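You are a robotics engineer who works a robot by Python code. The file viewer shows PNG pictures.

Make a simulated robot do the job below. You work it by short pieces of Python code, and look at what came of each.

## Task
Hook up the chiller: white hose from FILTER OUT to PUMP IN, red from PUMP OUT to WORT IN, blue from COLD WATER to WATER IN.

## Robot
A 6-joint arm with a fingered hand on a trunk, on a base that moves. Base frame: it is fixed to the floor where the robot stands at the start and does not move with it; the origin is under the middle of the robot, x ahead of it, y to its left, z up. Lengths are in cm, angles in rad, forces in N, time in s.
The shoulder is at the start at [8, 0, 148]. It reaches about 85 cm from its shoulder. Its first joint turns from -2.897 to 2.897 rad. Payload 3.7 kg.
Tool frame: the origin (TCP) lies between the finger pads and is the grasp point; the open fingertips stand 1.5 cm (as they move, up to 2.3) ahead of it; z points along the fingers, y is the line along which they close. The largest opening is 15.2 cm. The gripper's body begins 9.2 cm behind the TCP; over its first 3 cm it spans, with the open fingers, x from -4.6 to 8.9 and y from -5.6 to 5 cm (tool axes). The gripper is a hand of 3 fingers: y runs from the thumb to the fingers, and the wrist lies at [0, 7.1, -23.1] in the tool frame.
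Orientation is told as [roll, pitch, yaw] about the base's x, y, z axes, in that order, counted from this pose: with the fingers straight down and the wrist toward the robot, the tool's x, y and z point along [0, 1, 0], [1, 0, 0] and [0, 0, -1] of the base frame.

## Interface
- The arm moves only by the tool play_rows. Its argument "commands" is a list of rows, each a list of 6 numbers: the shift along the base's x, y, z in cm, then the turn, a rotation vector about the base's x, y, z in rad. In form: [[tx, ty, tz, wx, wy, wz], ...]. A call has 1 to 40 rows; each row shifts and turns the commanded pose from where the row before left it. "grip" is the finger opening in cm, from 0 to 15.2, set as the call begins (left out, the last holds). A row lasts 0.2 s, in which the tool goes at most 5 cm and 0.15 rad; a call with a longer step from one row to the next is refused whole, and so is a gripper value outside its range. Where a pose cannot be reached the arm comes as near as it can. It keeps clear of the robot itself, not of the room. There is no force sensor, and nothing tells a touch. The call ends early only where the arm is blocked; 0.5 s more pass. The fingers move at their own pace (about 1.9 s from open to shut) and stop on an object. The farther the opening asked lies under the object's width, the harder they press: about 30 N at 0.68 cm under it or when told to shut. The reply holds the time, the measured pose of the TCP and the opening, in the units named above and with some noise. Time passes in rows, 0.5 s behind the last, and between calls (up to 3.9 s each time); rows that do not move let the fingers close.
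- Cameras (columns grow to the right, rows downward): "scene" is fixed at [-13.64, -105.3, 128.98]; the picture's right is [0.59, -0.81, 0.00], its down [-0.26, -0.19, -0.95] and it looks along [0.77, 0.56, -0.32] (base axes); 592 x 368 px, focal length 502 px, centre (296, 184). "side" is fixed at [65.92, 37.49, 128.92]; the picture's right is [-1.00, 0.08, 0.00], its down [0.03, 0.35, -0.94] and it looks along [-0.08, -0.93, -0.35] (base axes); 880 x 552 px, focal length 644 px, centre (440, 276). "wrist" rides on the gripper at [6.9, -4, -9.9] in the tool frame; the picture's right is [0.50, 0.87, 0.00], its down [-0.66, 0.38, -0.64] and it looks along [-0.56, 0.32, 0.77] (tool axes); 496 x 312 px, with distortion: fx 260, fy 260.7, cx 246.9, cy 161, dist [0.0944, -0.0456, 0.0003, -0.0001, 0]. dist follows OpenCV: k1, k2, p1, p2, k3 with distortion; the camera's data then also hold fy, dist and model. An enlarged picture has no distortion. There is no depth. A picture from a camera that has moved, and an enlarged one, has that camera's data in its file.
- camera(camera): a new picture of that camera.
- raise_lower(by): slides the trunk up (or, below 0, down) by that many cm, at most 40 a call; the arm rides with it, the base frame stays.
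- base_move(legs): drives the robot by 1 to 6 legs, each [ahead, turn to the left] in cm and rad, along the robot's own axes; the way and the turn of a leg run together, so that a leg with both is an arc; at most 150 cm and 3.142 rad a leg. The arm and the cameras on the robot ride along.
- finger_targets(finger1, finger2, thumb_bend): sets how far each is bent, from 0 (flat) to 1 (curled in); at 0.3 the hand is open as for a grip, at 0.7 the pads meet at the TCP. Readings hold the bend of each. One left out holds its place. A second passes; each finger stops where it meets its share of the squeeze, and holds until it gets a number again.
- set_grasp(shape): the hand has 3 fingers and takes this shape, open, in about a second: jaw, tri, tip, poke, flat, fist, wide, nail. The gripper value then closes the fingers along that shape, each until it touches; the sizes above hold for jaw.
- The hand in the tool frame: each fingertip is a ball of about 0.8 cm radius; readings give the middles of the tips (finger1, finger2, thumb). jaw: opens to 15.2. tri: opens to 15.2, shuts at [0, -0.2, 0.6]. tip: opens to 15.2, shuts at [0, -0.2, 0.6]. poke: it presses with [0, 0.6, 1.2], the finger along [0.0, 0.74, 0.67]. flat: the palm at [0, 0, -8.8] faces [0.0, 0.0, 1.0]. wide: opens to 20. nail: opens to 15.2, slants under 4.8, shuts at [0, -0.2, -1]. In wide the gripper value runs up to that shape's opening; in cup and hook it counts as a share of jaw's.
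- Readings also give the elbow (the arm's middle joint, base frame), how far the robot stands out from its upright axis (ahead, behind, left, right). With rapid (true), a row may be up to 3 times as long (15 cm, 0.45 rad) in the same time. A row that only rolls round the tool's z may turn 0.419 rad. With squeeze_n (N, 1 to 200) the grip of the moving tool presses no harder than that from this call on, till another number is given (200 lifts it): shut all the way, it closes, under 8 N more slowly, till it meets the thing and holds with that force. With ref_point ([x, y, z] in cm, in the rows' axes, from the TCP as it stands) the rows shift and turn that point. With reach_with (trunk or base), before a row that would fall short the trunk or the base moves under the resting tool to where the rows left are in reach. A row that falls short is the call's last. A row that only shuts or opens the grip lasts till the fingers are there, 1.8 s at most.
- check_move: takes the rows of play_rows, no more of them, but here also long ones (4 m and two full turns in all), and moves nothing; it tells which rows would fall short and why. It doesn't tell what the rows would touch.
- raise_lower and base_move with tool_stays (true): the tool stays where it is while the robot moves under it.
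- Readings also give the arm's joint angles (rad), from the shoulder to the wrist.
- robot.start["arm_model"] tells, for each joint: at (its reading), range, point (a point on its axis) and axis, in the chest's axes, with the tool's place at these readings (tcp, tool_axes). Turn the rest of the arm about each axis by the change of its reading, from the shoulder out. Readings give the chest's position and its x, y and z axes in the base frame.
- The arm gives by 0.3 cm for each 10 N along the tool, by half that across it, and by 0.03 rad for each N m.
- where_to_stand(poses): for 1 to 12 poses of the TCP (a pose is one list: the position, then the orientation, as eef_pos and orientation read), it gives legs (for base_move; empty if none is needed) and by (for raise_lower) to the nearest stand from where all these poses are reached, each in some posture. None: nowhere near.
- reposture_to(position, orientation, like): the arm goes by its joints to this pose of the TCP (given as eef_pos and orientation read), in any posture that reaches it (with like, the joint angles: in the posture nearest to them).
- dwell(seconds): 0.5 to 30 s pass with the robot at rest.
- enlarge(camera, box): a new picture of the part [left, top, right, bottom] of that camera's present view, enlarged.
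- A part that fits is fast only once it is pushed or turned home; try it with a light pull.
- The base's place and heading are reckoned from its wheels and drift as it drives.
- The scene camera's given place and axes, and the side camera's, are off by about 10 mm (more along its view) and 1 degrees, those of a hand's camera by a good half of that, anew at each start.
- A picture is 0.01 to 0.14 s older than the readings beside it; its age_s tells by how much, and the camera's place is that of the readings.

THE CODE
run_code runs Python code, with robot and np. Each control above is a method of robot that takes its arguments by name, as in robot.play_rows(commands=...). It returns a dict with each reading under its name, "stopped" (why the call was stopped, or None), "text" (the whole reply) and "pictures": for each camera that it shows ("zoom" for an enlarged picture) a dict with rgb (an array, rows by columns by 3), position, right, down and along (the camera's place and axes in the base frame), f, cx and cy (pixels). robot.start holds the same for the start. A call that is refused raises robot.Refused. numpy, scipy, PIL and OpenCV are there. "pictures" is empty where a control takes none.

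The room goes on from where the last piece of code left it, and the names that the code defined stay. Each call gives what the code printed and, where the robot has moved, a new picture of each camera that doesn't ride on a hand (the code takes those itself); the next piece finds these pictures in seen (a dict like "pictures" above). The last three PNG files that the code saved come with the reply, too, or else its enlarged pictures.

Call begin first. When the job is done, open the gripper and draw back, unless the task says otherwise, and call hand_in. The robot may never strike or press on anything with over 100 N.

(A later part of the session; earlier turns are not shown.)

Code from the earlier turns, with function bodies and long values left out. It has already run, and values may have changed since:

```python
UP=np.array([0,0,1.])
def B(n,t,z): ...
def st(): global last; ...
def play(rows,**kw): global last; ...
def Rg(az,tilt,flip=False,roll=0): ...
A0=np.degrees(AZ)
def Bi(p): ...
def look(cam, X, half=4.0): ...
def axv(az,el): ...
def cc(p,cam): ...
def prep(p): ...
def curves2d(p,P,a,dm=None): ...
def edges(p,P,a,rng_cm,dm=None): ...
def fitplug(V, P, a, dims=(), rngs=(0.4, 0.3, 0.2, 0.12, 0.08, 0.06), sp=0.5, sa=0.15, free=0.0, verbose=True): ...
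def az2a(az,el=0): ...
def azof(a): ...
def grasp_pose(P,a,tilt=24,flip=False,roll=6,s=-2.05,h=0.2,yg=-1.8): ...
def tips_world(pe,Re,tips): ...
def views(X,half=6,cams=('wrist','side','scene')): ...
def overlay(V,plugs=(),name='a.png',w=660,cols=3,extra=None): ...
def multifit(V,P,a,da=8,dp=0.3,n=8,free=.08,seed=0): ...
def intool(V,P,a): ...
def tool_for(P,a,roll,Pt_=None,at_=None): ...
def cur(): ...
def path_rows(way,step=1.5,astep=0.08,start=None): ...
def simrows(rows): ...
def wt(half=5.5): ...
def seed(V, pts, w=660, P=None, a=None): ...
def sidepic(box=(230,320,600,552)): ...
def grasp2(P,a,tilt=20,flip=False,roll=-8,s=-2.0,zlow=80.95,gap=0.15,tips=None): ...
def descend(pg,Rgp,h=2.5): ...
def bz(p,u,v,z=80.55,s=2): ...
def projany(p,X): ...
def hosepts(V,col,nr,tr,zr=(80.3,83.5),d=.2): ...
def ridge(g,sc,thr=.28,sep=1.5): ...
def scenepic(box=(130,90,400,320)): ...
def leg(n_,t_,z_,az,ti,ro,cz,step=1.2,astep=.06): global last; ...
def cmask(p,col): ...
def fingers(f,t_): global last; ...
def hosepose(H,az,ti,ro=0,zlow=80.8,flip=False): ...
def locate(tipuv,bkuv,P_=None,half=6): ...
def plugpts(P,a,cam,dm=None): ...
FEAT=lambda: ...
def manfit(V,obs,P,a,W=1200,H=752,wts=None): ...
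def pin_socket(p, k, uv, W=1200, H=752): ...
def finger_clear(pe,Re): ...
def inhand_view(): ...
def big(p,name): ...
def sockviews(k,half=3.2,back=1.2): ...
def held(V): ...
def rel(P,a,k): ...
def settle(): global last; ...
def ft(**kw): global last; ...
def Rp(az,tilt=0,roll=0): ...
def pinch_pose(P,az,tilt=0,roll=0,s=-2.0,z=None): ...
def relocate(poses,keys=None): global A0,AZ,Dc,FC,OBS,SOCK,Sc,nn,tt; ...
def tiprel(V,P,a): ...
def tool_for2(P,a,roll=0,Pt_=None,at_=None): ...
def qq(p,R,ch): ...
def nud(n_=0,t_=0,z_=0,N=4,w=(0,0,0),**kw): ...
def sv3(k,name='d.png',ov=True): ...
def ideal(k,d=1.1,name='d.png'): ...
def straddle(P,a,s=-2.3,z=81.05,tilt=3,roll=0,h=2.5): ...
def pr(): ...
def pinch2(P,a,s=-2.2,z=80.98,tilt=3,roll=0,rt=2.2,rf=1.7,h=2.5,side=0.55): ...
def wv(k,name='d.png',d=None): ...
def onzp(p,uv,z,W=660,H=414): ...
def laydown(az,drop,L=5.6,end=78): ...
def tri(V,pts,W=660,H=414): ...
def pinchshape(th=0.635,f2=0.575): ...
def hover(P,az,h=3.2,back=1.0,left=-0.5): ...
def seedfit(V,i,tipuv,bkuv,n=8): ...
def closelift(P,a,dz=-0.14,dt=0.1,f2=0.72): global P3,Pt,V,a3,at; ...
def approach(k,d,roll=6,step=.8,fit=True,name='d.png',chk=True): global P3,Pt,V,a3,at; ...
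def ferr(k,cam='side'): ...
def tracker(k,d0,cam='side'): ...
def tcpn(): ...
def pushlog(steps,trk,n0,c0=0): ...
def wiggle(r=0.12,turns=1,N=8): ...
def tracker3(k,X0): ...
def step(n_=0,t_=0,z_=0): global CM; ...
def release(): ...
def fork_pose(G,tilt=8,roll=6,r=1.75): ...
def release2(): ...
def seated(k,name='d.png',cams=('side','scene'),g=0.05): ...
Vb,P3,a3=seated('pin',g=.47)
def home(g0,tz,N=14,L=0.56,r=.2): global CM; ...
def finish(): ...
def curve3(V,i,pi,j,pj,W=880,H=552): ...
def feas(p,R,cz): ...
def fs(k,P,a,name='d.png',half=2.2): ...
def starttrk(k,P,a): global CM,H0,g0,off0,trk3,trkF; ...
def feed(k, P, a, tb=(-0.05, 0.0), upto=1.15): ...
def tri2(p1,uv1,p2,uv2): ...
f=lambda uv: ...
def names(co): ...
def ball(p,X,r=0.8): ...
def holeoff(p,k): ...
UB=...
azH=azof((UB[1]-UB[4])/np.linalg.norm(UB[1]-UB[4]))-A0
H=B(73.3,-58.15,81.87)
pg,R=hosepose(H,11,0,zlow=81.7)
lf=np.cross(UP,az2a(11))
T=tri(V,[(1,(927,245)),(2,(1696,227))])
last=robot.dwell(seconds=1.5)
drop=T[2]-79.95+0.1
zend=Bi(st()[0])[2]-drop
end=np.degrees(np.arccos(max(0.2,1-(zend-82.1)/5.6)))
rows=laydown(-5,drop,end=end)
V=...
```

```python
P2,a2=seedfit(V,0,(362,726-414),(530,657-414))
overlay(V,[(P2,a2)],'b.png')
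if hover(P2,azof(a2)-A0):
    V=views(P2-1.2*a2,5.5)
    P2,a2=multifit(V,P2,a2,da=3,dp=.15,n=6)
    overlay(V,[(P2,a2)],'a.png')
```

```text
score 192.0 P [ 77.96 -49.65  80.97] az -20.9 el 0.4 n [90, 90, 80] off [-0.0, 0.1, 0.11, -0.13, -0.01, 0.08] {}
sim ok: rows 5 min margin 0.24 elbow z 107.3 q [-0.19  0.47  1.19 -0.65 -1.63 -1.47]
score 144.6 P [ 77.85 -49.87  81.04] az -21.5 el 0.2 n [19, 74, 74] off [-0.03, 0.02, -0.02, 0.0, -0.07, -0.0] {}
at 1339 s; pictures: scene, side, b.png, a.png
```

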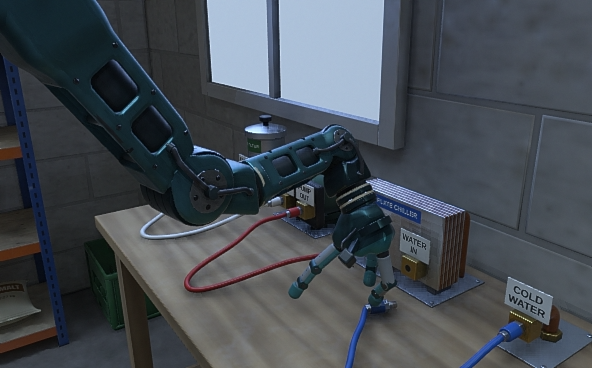

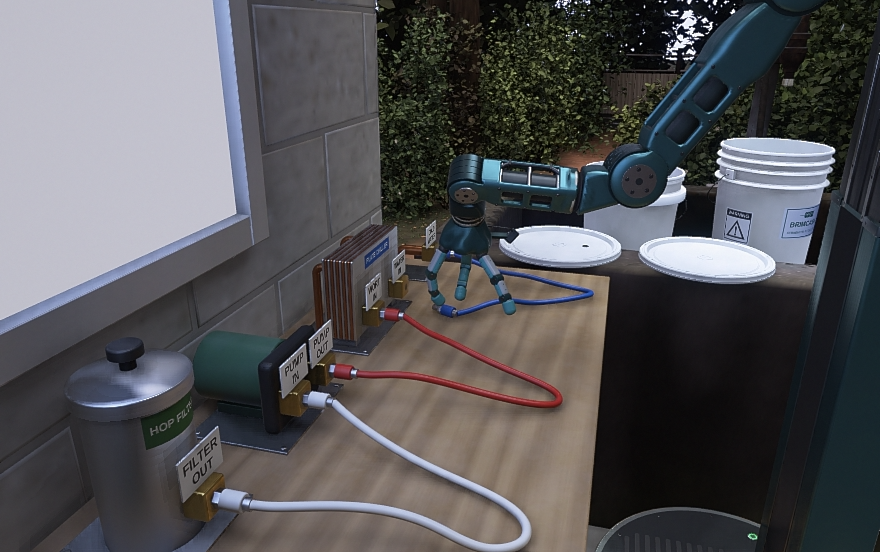

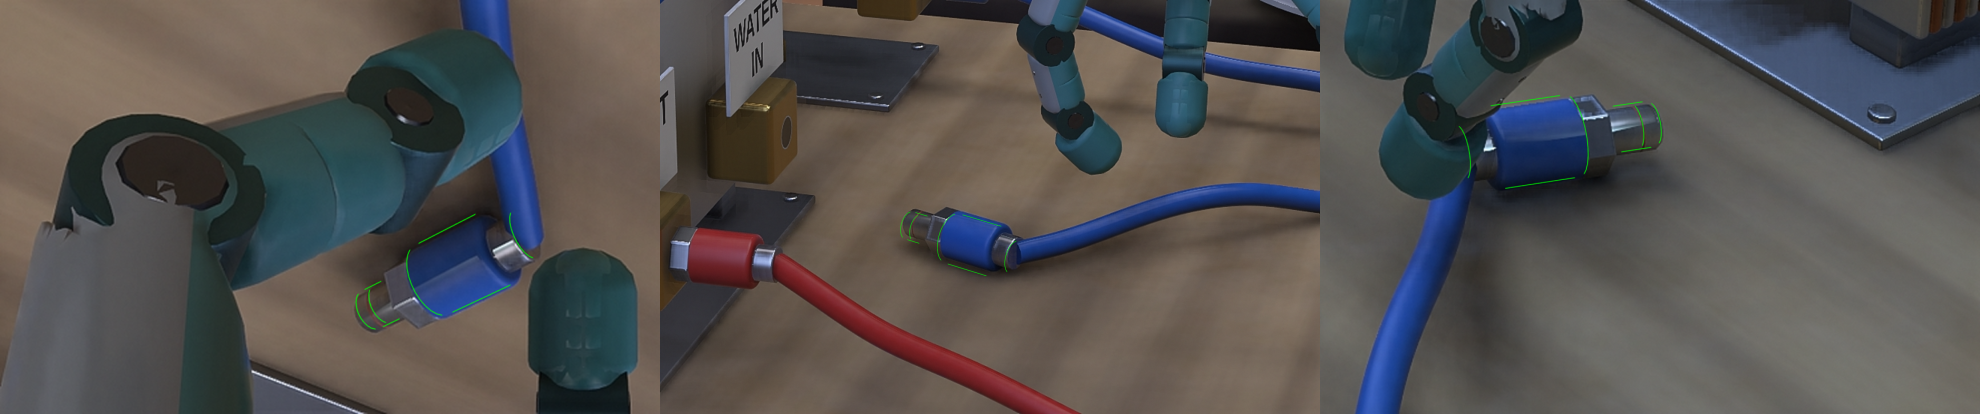

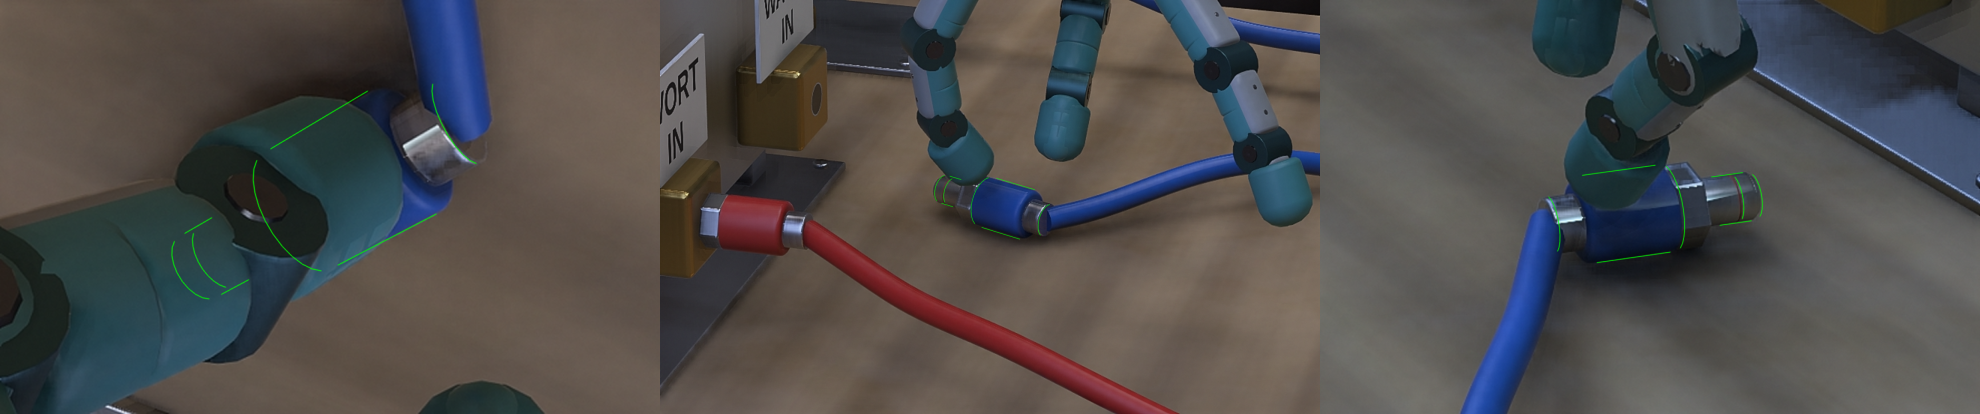

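```python
r_=pinch2(P2,a2,s=-2.55,z=81.1,tilt=5,roll=6,rt=2.15,rf=1.75)
if r_ is not None:closelift(P2,a2,dz=-0.1,dt=0.12,f2=0.705)
```

```text
sim ok: rows 1 min margin 0.43 elbow z 109.0 q [-0.18  0.47  1.17 -0.65 -1.58 -1.47]
dz -3.4 off [ 0.11 -0.03  0.09]
[[ 64.27 -43.52  81.9 ]
 [ 77.49 -46.54  81.55]
 [ 74.95 -50.51  81.01]]
bend [0.03, 0.66, 0.6] f2 r 1.45 z 0.86  th r 2.51 z 0.61  gap 3.56 [[-1.21, 0.81, 0.86], [0.04, -2.51, 0.61]]
bend [0.03, 0.67, 0.59] f2 r 1.20 z 0.79  th r 2.68 z 0.52  gap 3.49 [[-1.01, 0.65, 0.79], [-0.01, -2.68, 0.52]]
[[ 64.28 -43.35  81.75]
 [ 75.78 -47.45  80.94]
 [ 75.05 -50.86  80.89]]
bend [0.03, 0.67, 0.6] f2 r 1.12 z 0.86  th r 2.68 z 0.52  gap 3.39 [[-0.97, 0.55, 0.86], [-0.01, -2.68, 0.52]]
score 93.4 P [ 77.56 -49.01  82.28] az -1.8 el -0.3 n [61, 50, 22] off [0.06, 0.1, -0.08, -0.02, 0.03, 0.15] {}
in tool [-2.75 -1.13  1.02] [-0.985, -0.119, 0.126]
  s -13.58 lat 5.30 up 0.85  r 5.37
  s -1.97 lat 1.46 up 0.01  r 1.46
  s -2.58 lat -1.87 up 0.05  r 1.88
at 1347 s; pictures: scene, side, a.png
```

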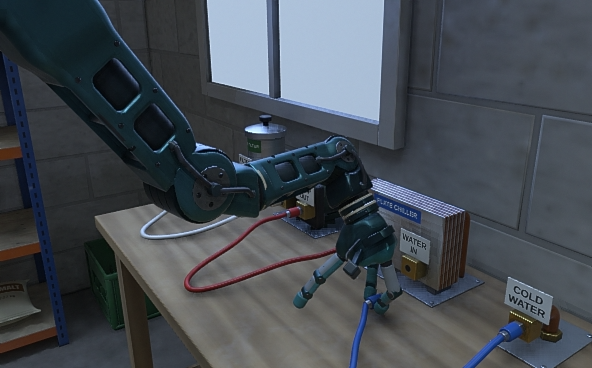

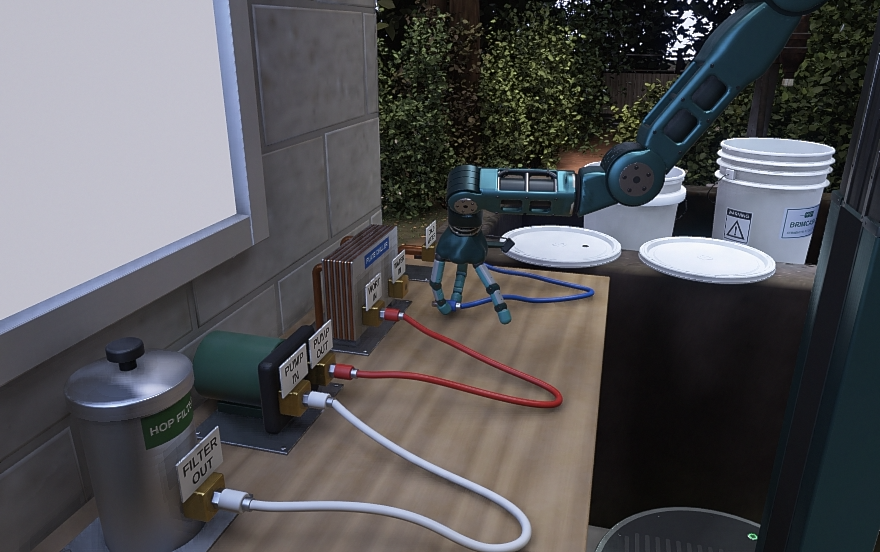

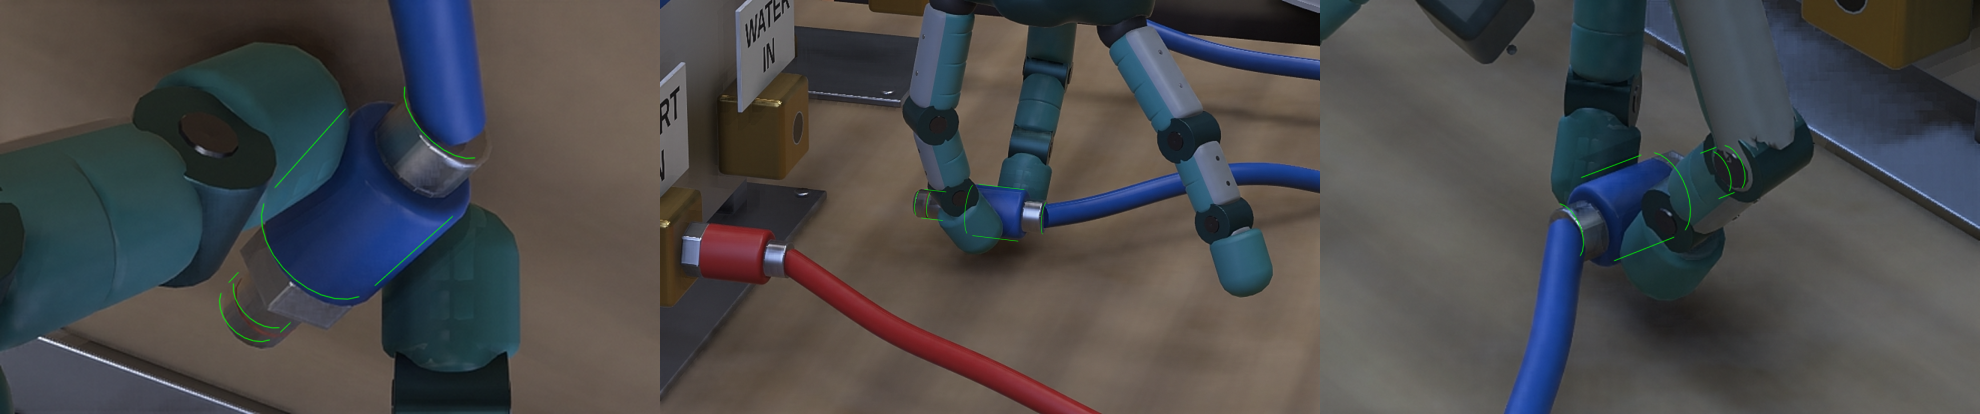

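```python
nud(0,0,-1.3,4)
ft(finger2=0.56,thumb_bend=0.55);settle();nud(-0.5,0,4,4)
pinchshape()
V=views(P3-1.2*a3-1.2*UP,6.5)
P2,a2=multifit(V,P3-1.22*UP,a3,da=6,dp=.35,n=14)
overlay(V,[(P2,a2)],'a.png')
```

```text
bend [0.03, 0.57, 0.63] f2 r 3.39 z 0.59  th r 2.13 z 0.63  gap 4.84 [[-2.91, 1.74, 0.59], [-0.01, -2.13, 0.63]]
score 138.0 P [ 77.77 -48.86  80.96] az -0.1 el 0.7 n [36, 86, 84] off [0.06, -0.01, 0.04, -0.13, 0.04, 0.07] {}
at 1355 s; pictures: scene, side, a.png
```

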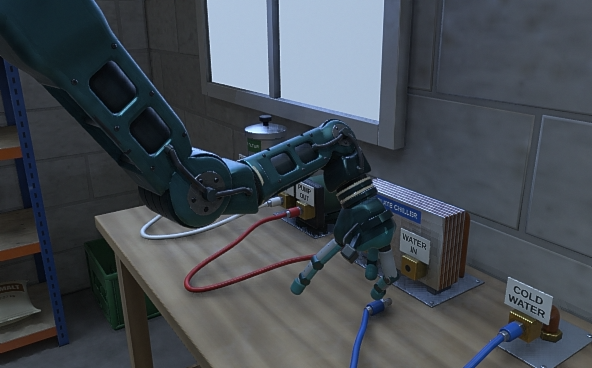

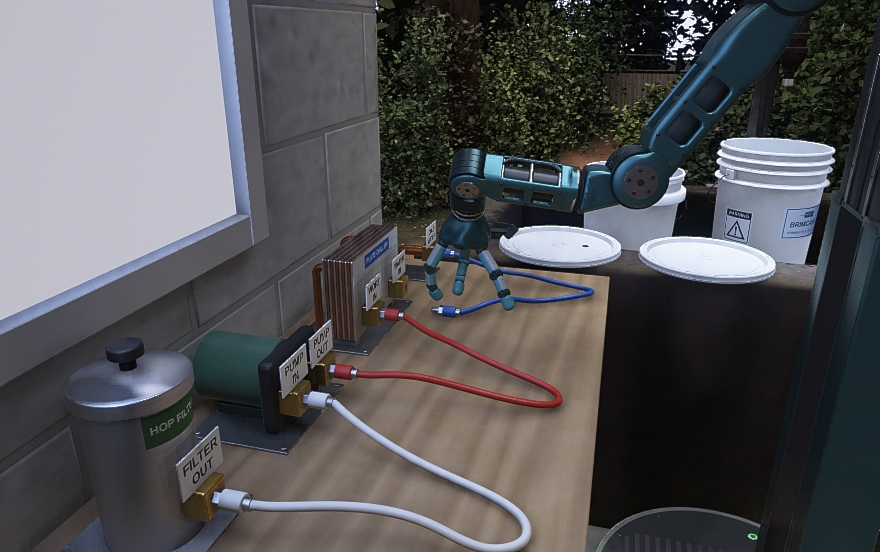

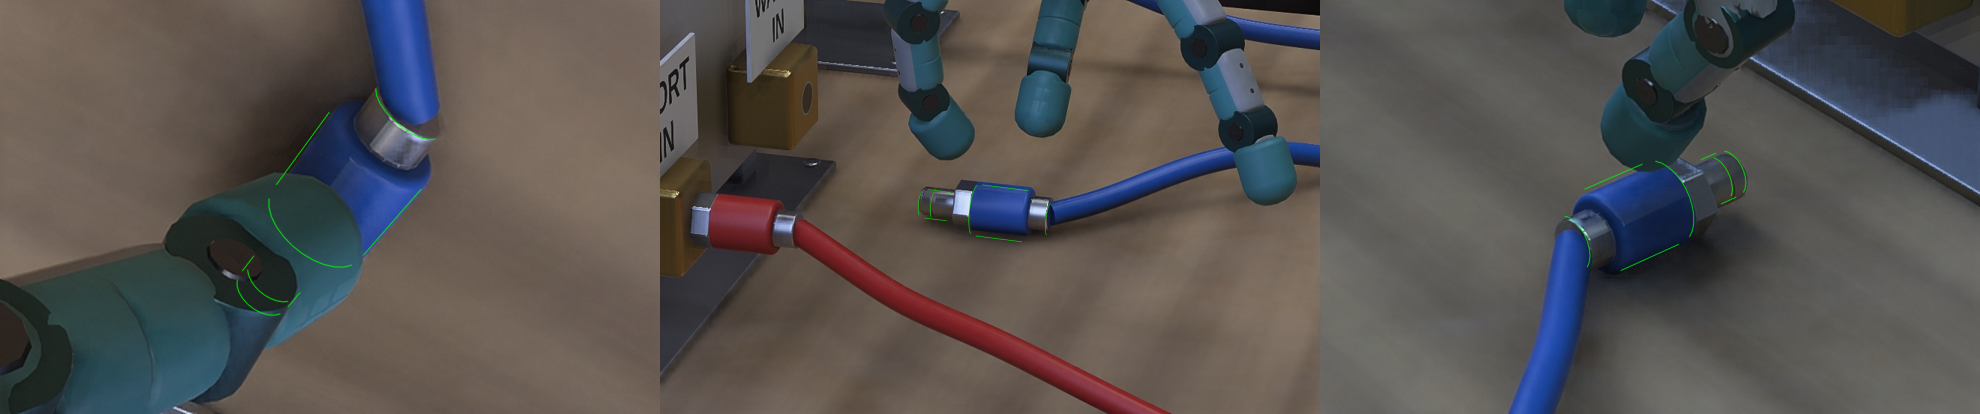

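```python
hover(P2,azof(a2)-A0)
r_=pinch2(P2,a2,s=-2.4,z=81.08,tilt=5,roll=6,rt=2.15,rf=1.75)
V=views(P2-1.5*a2,5)
Pw,aw=multifit([V[0]],P2,a2,da=2,dp=.15,n=8)
d=Pw-V[0]['position'];Pz=V[0]['position']+d*(81.03-V[0]['position'][2])/d[2];print('wrist on plane',Bi(Pz))
tiprel(V,Pz,aw)
overlay(V,[(Pw,aw)],'a.png')
```

```text
sim ok: rows 4 min margin 0.42 elbow z 107.4 q [-0.15  0.38  1.35 -0.59 -1.44 -1.83]
sim ok: rows 1 min margin 0.63 elbow z 107.6 q [-0.14  0.4   1.3  -0.58 -1.38 -1.84]
dz -3.4 off [-0.02 -0.08  0.23]
[[ 62.82 -47.93  82.06]
 [ 76.23 -45.88  81.7 ]
 [ 75.37 -50.65  81.04]]
score 28.6 P [ 77.24 -48.9   81.2 ] az 2.0 el -7.4 n [39] off [0.0, -0.0] {}
wrist on plane [ 77.38 -48.77  81.03]
  s -14.53 lat 1.35 up -0.86  r 1.60
  s -1.12 lat 2.93 up 0.52  r 2.98
  s -2.05 lat -1.81 up -0.28  r 1.83
at 1359 s; pictures: scene, side, a.png
```

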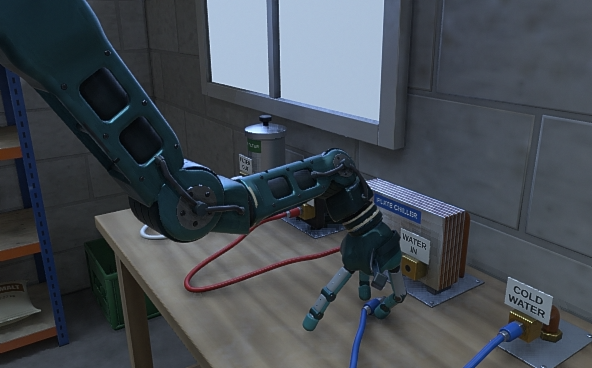

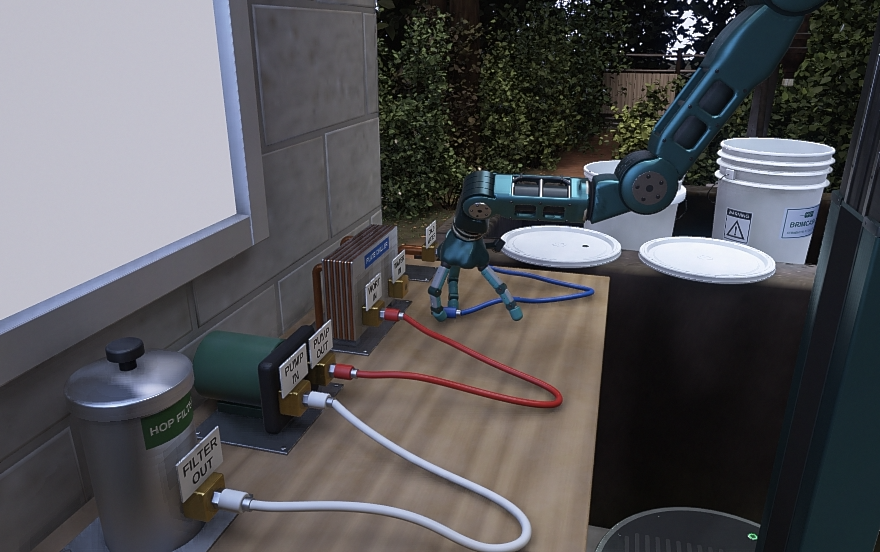

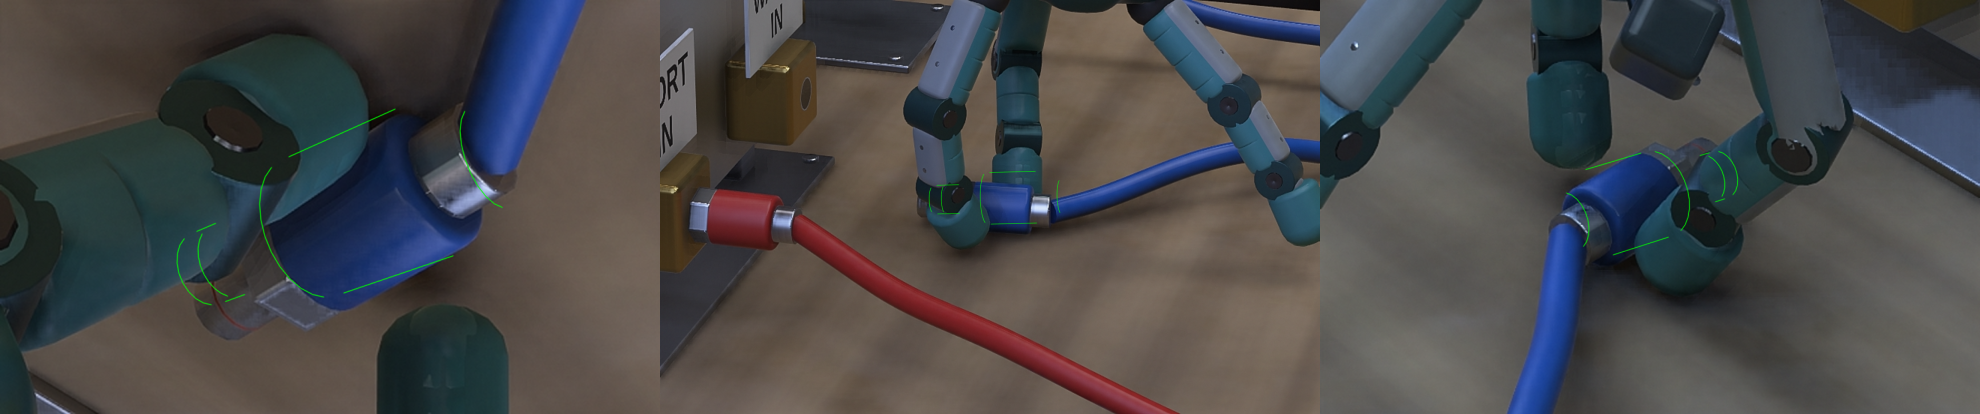

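```python
nud(0,-0.3,0,2);nud(-0.35,0,-0.1,2);nud(0,0.15,0,2)
closelift(P2,a2,dz=-0.05,dt=0.03,f2=0.705)
```

```text
bend [0.03, 0.7, 0.61] f2 r 0.75 z 0.72  th r 2.82 z 0.79  gap 3.24 [[-0.67, 0.34, 0.72], [0.05, -2.82, 0.79]]
bend [0.03, 0.72, 0.61] f2 r 0.06 z 0.45  th r 2.82 z 0.81  gap 2.90 [[-0.04, 0.06, 0.45], [0.06, -2.82, 0.81]]
[[ 62.53 -48.19  82.09]
 [ 74.1  -48.89  81.48]
 [ 75.31 -51.48  80.99]]
bend [0.03, 0.7, 0.62] f2 r 0.85 z 0.60  th r 2.98 z 0.91  gap 3.48 [[-0.76, 0.38, 0.6], [0.09, -2.98, 0.91]]
score 38.5 P [ 77.02 -49.92  82.13] az 4.4 el -13.4 n [17, 13, 20] off [0.04, -0.04, 0.01, -0.03, 0.01, -0.04] {}
in tool [-2.01 -2.38  0.9 ] [-0.871, -0.371, 0.322]
  s -14.09 lat 3.08 up -2.30  r 3.84
  s -2.21 lat 2.08 up -0.22  r 2.09
  s -1.60 lat -1.32 up -0.68  r 1.48
at 1368 s; pictures: scene, side, a.png
```

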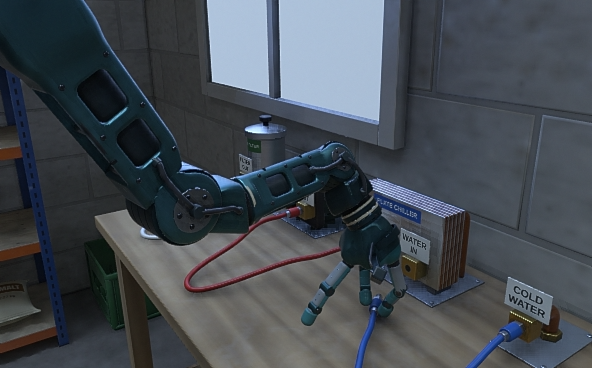

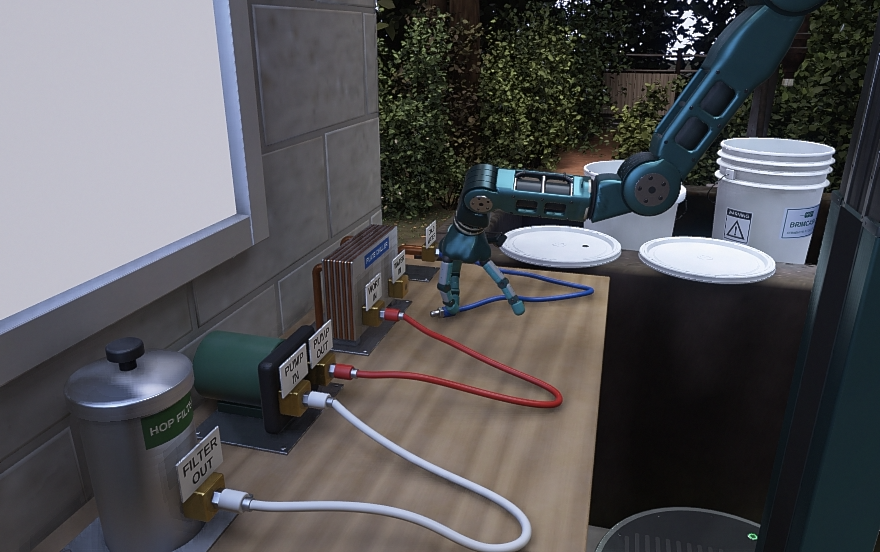

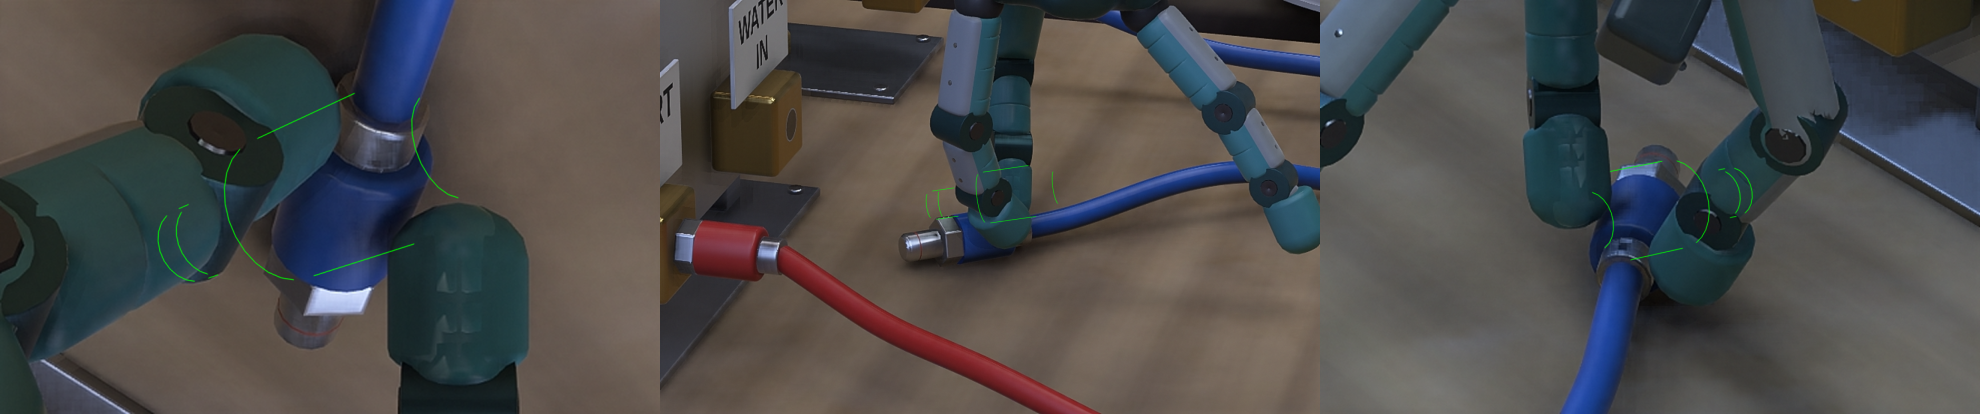

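```python
ft(finger2=0.56,thumb_bend=0.55);settle();nud(-0.3,0,3.5,4)
pinchshape()
V=views(B(75.5,-49,81),6.5)
overlay(V,[],'a.png')
```

```text
bend [0.03, 0.57, 0.63] f2 r 3.34 z 0.76  th r 2.14 z 0.65  gap 4.79 [[-2.89, 1.67, 0.76], [0.01, -2.14, 0.65]]
at 1374 s; pictures: scene, side, a.png
```

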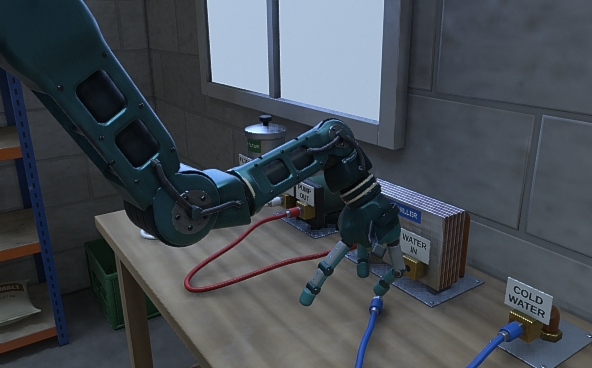

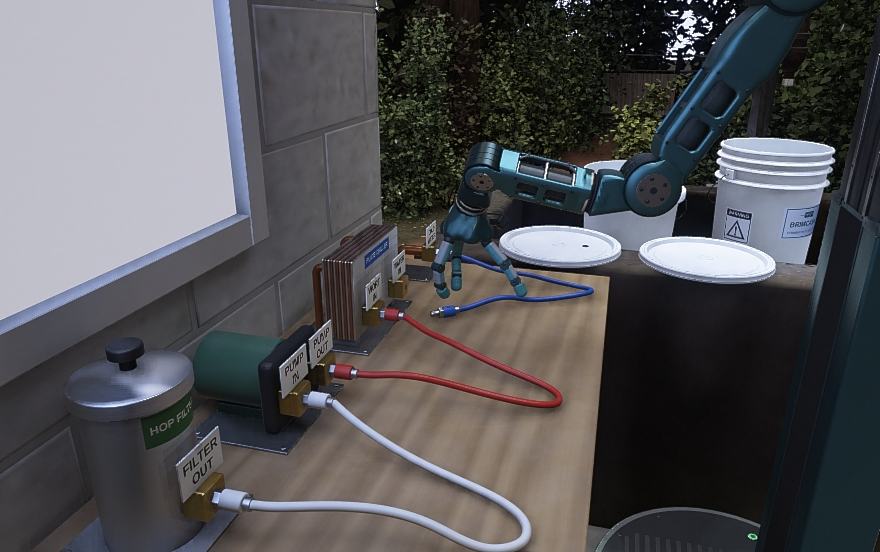

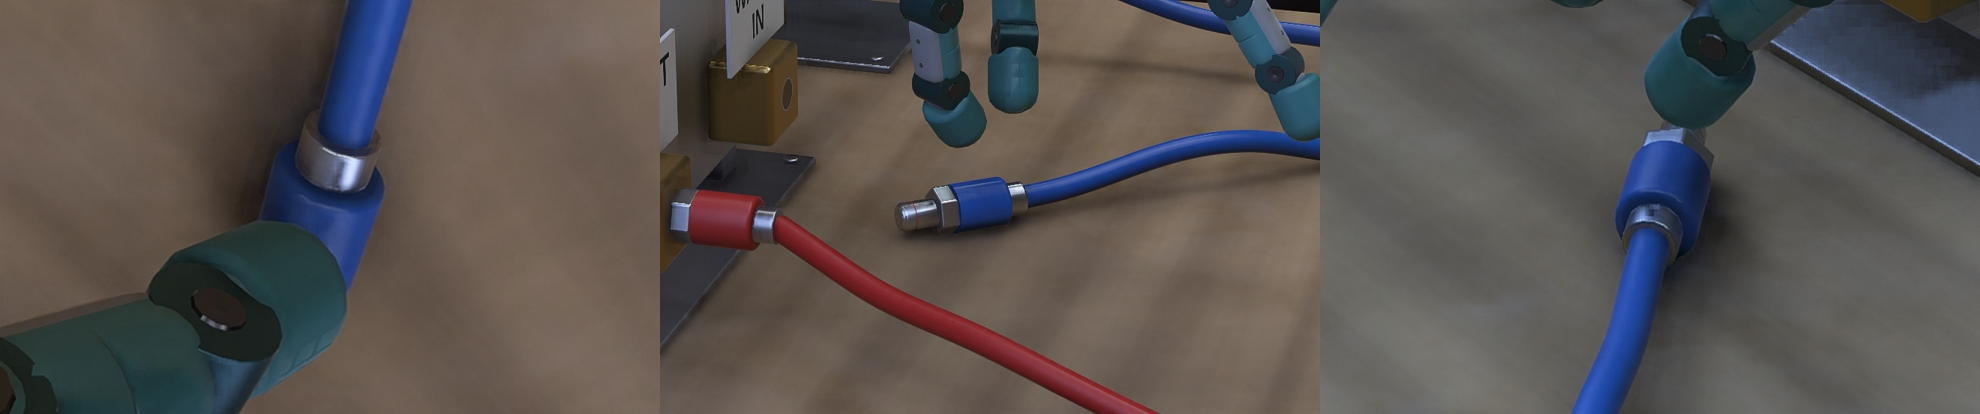

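```python
P2,a2=seedfit(V,1,(900,217),(1025,196))
overlay(V,[(P2,a2)],'b.png')
V2=[look('side',B(68,-55,81),10),look('scene',B(68,-55,81),10)];overlay(V2,[],'a.png',w=880,cols=2)
for ti in(5,1):
    p,R=pinch_pose(P2,azof(a2)-A0-3.4,ti,3,s=-2.3,z=81.0);print(tips_world(p,R,np.array(last['fingertips'])))
```

```text
score 151.4 P [ 77.62 -47.56  80.92] az 37.8 el 1.3 n [34, 88, 72] off [0.06, -0.06, 0.07, -0.18, 0.05, 0.05] {}
[[ 65.27 -55.99  81.67]
 [ 74.6  -46.12  81.05]
 [ 76.78 -50.38  80.85]]
[[ 65.36 -55.98  82.55]
 [ 74.59 -46.12  81.  ]
 [ 76.77 -50.39  80.85]]
at 1374 s; pictures: b.png, a.png
```

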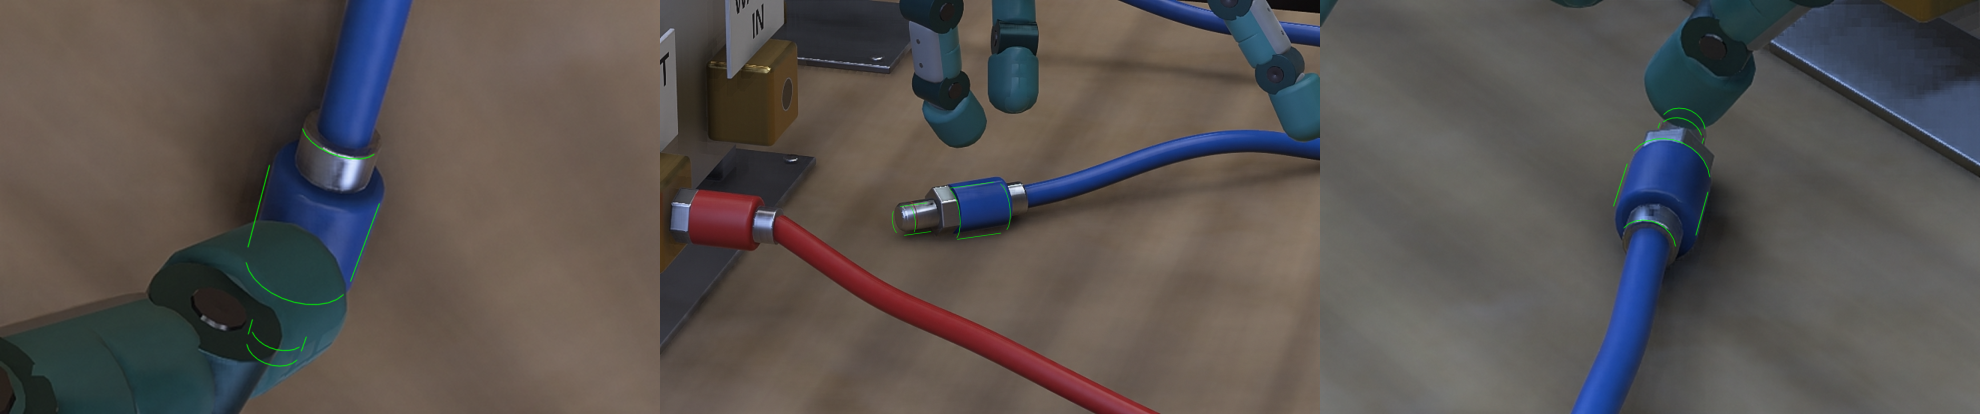

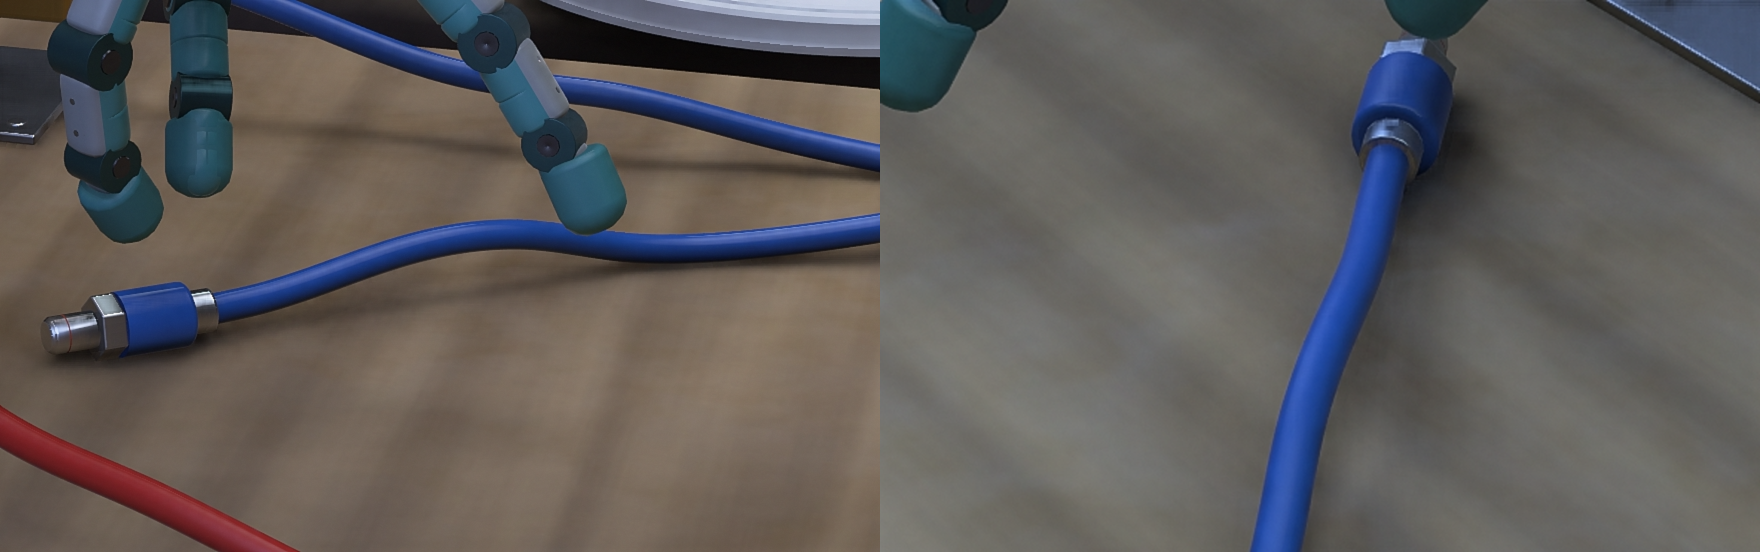

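```python
UB=curve3(V2,0,[(240,302),(310,281),(380,257),(450,238),(520,234),(570,239)],1,[(1385,160),(1376,220),(1358,280),(1333,340),(1310,400),(1293,470),(1278,548)])
Ps,as_=multifit(V[1:],P2,a2,da=2,dp=.12,n=6)
```

```text
[ 73.63 -50.83  81.14] e 0.00
[ 71.74 -52.53  81.39] e 0.01
[ 69.81 -54.13  81.8 ] e 0.01
[ 67.82 -55.6   82.1 ] e 0.00
[ 65.77 -57.01  81.92] e 0.01
[ 64.3  -58.2   81.44] e 0.01
score 137.4 P [ 77.62 -47.65  80.98] az 37.4 el 4.2 n [89, 67] off [0.05, -0.05, -0.0, 0.01] {}
at 1374 s; pictures: none, as the robot has not moved
```

```python
P2=B(77.62,-47.6,80.98);a2=az2a(37.6)
hover(P2,37.6,h=4.0)
r_=pinch2(P2,a2,s=-2.3,z=81.0,tilt=2,roll=3.5,rt=2.2,rf=1.7,side=.6)
tz=np.mean([(p_+R_@np.array(last['fingertips'])[2])[2] for p_,R_ in (cur(),cur(),st())]);print('thumb z',tz)
V=views(P2-1.5*a2,5)
P3,a3=multifit(V,P2,a2,da=3,dp=.15,n=8);tiprel(V,P3,a3)
overlay(V,[(P3,a3)],'a.png',w=880,cols=2)
```

```text
sim ok: rows 7 min margin 0.42 elbow z 106.8 q [-0.02  0.35  1.44 -0.23 -1.17 -2.58]
sim ok: rows 2 min margin 0.44 elbow z 107.1 q [-0.07  0.38  1.32 -0.3  -1.11 -2.54]
dz -4.2 off [-0.09 -0.07  0.15]
[[ 65.14 -55.77  82.49]
 [ 74.6  -46.09  81.21]
 [ 76.75 -50.47  80.95]]
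thumb z 80.9421865466157
score 122.8 P [ 77.29 -47.65  81.04] az 39.2 el 0.3 n [46, 48, 61] off [0.0, -0.03, -0.1, 0.02, -0.1, 0.02] {}
  s -14.53 lat 1.40 up 1.54  r 2.08
  s -1.09 lat 2.91 up 0.18  r 2.91
  s -2.20 lat -1.84 up -0.07  r 1.84
at 1379 s; pictures: scene, side, a.png
```

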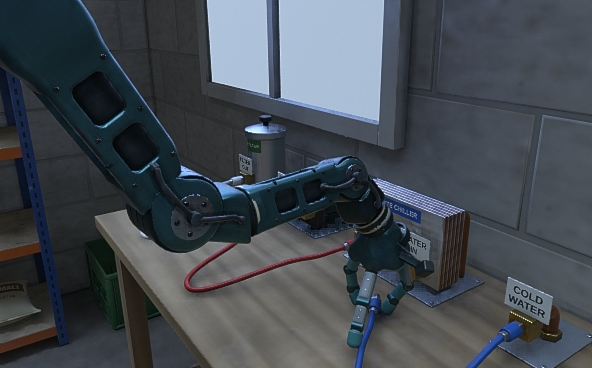

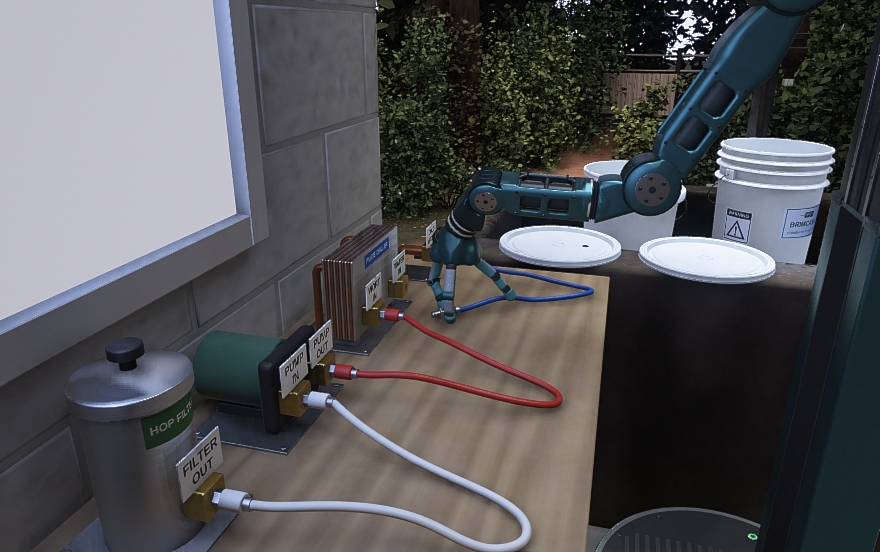

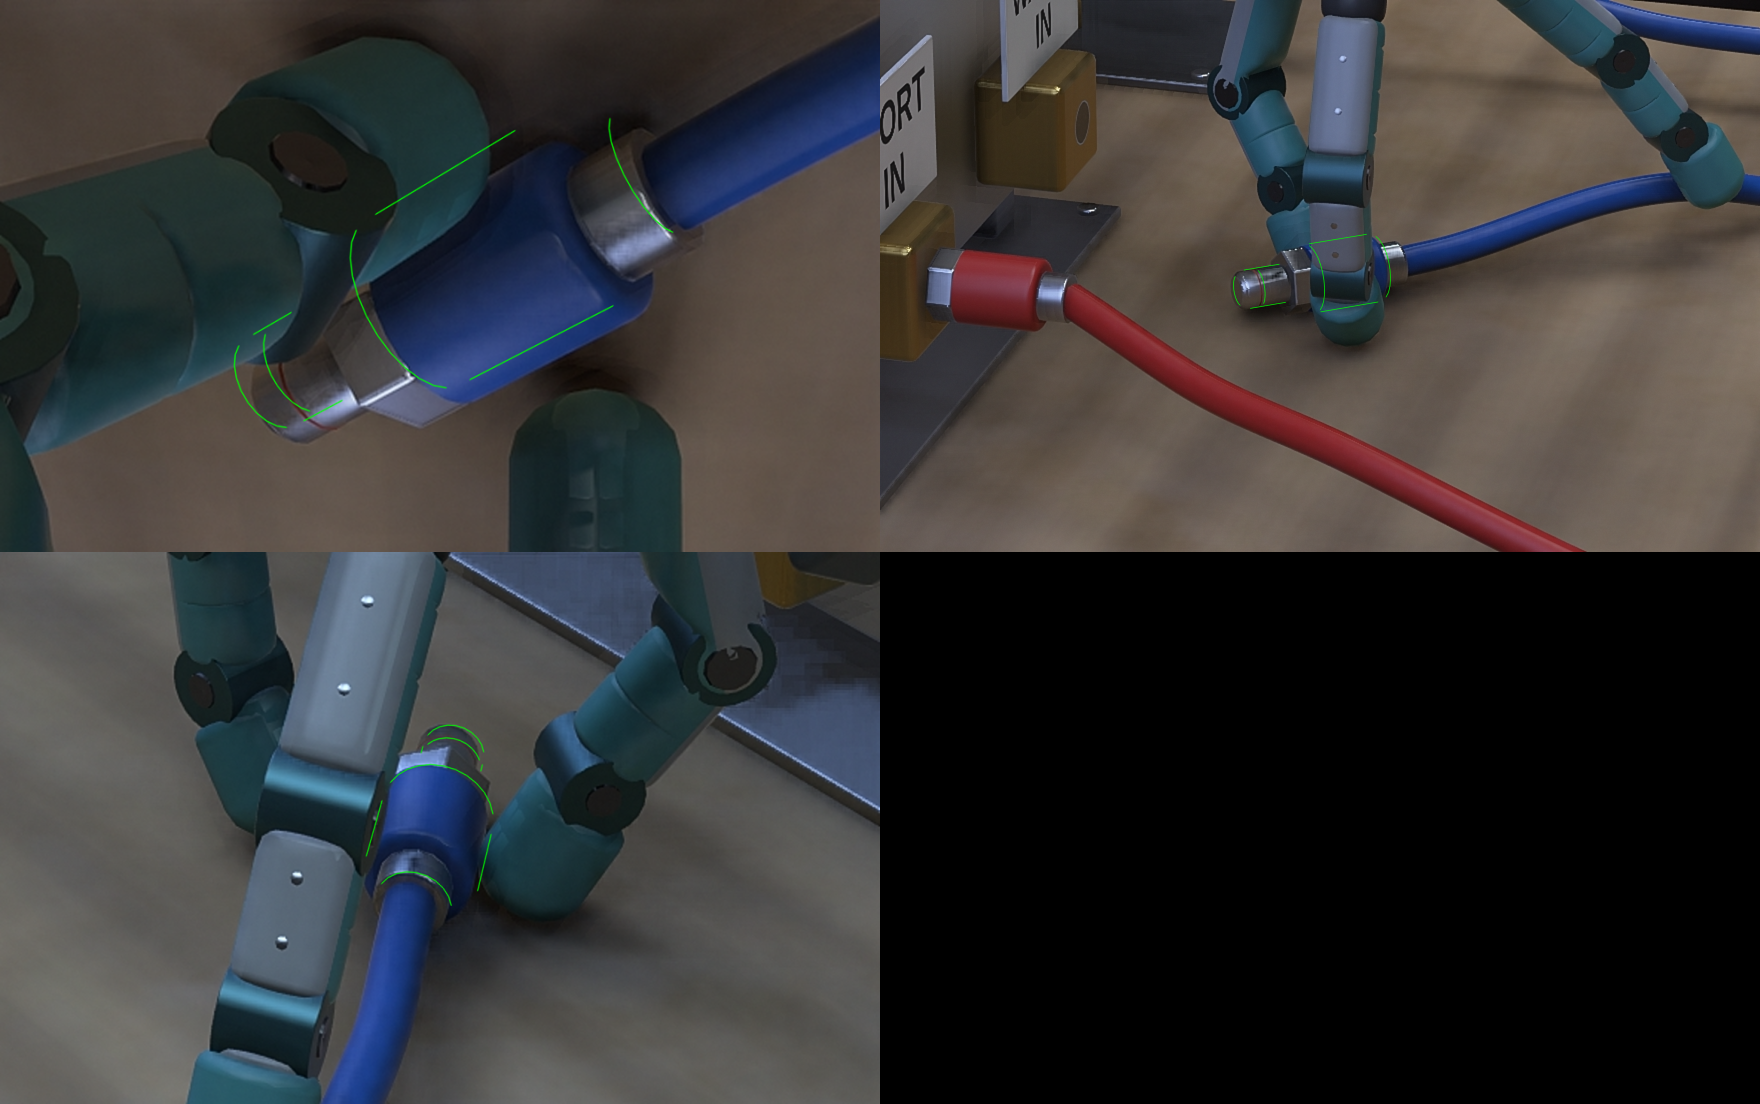

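```python
k='water'
closelift(P2,a2,dz=-0.05,dt=0.08,f2=0.705)
```

```text
bend [0.03, 0.66, 0.6] f2 r 1.42 z 0.91  th r 2.43 z 0.34  gap 3.41 [[-1.27, 0.65, 0.91], [0.08, -2.43, 0.34]]
bend [0.03, 0.66, 0.64] f2 r 1.39 z 0.94  th r 2.28 z 0.68  gap 3.22 [[-1.18, 0.74, 0.94], [-0.08, -2.28, 0.68]]
[[ 65.26 -55.63  82.56]
 [ 74.77 -47.87  81.01]
 [ 76.97 -50.22  81.1 ]]
bend [0.03, 0.65, 0.62] f2 r 1.46 z 1.01  th r 2.20 z 0.39  gap 3.24 [[-1.3, 0.67, 1.01], [0.07, -2.2, 0.39]]
score 104.2 P [ 77.21 -47.73  82.29] az 39.7 el 1.1 n [43, 44, 49] off [0.02, 0.1, -0.03, 0.04, 0.02, 0.04] {}
in tool [-2.42 -1.37  0.7 ] [-0.917, -0.398, 0.023]
  s -14.21 lat 1.56 up 1.63  r 2.26
  s -1.83 lat 1.44 up -0.27  r 1.47
  s -1.96 lat -1.77 up 0.16  r 1.77
at 1384 s; pictures: scene, side, a.png
```

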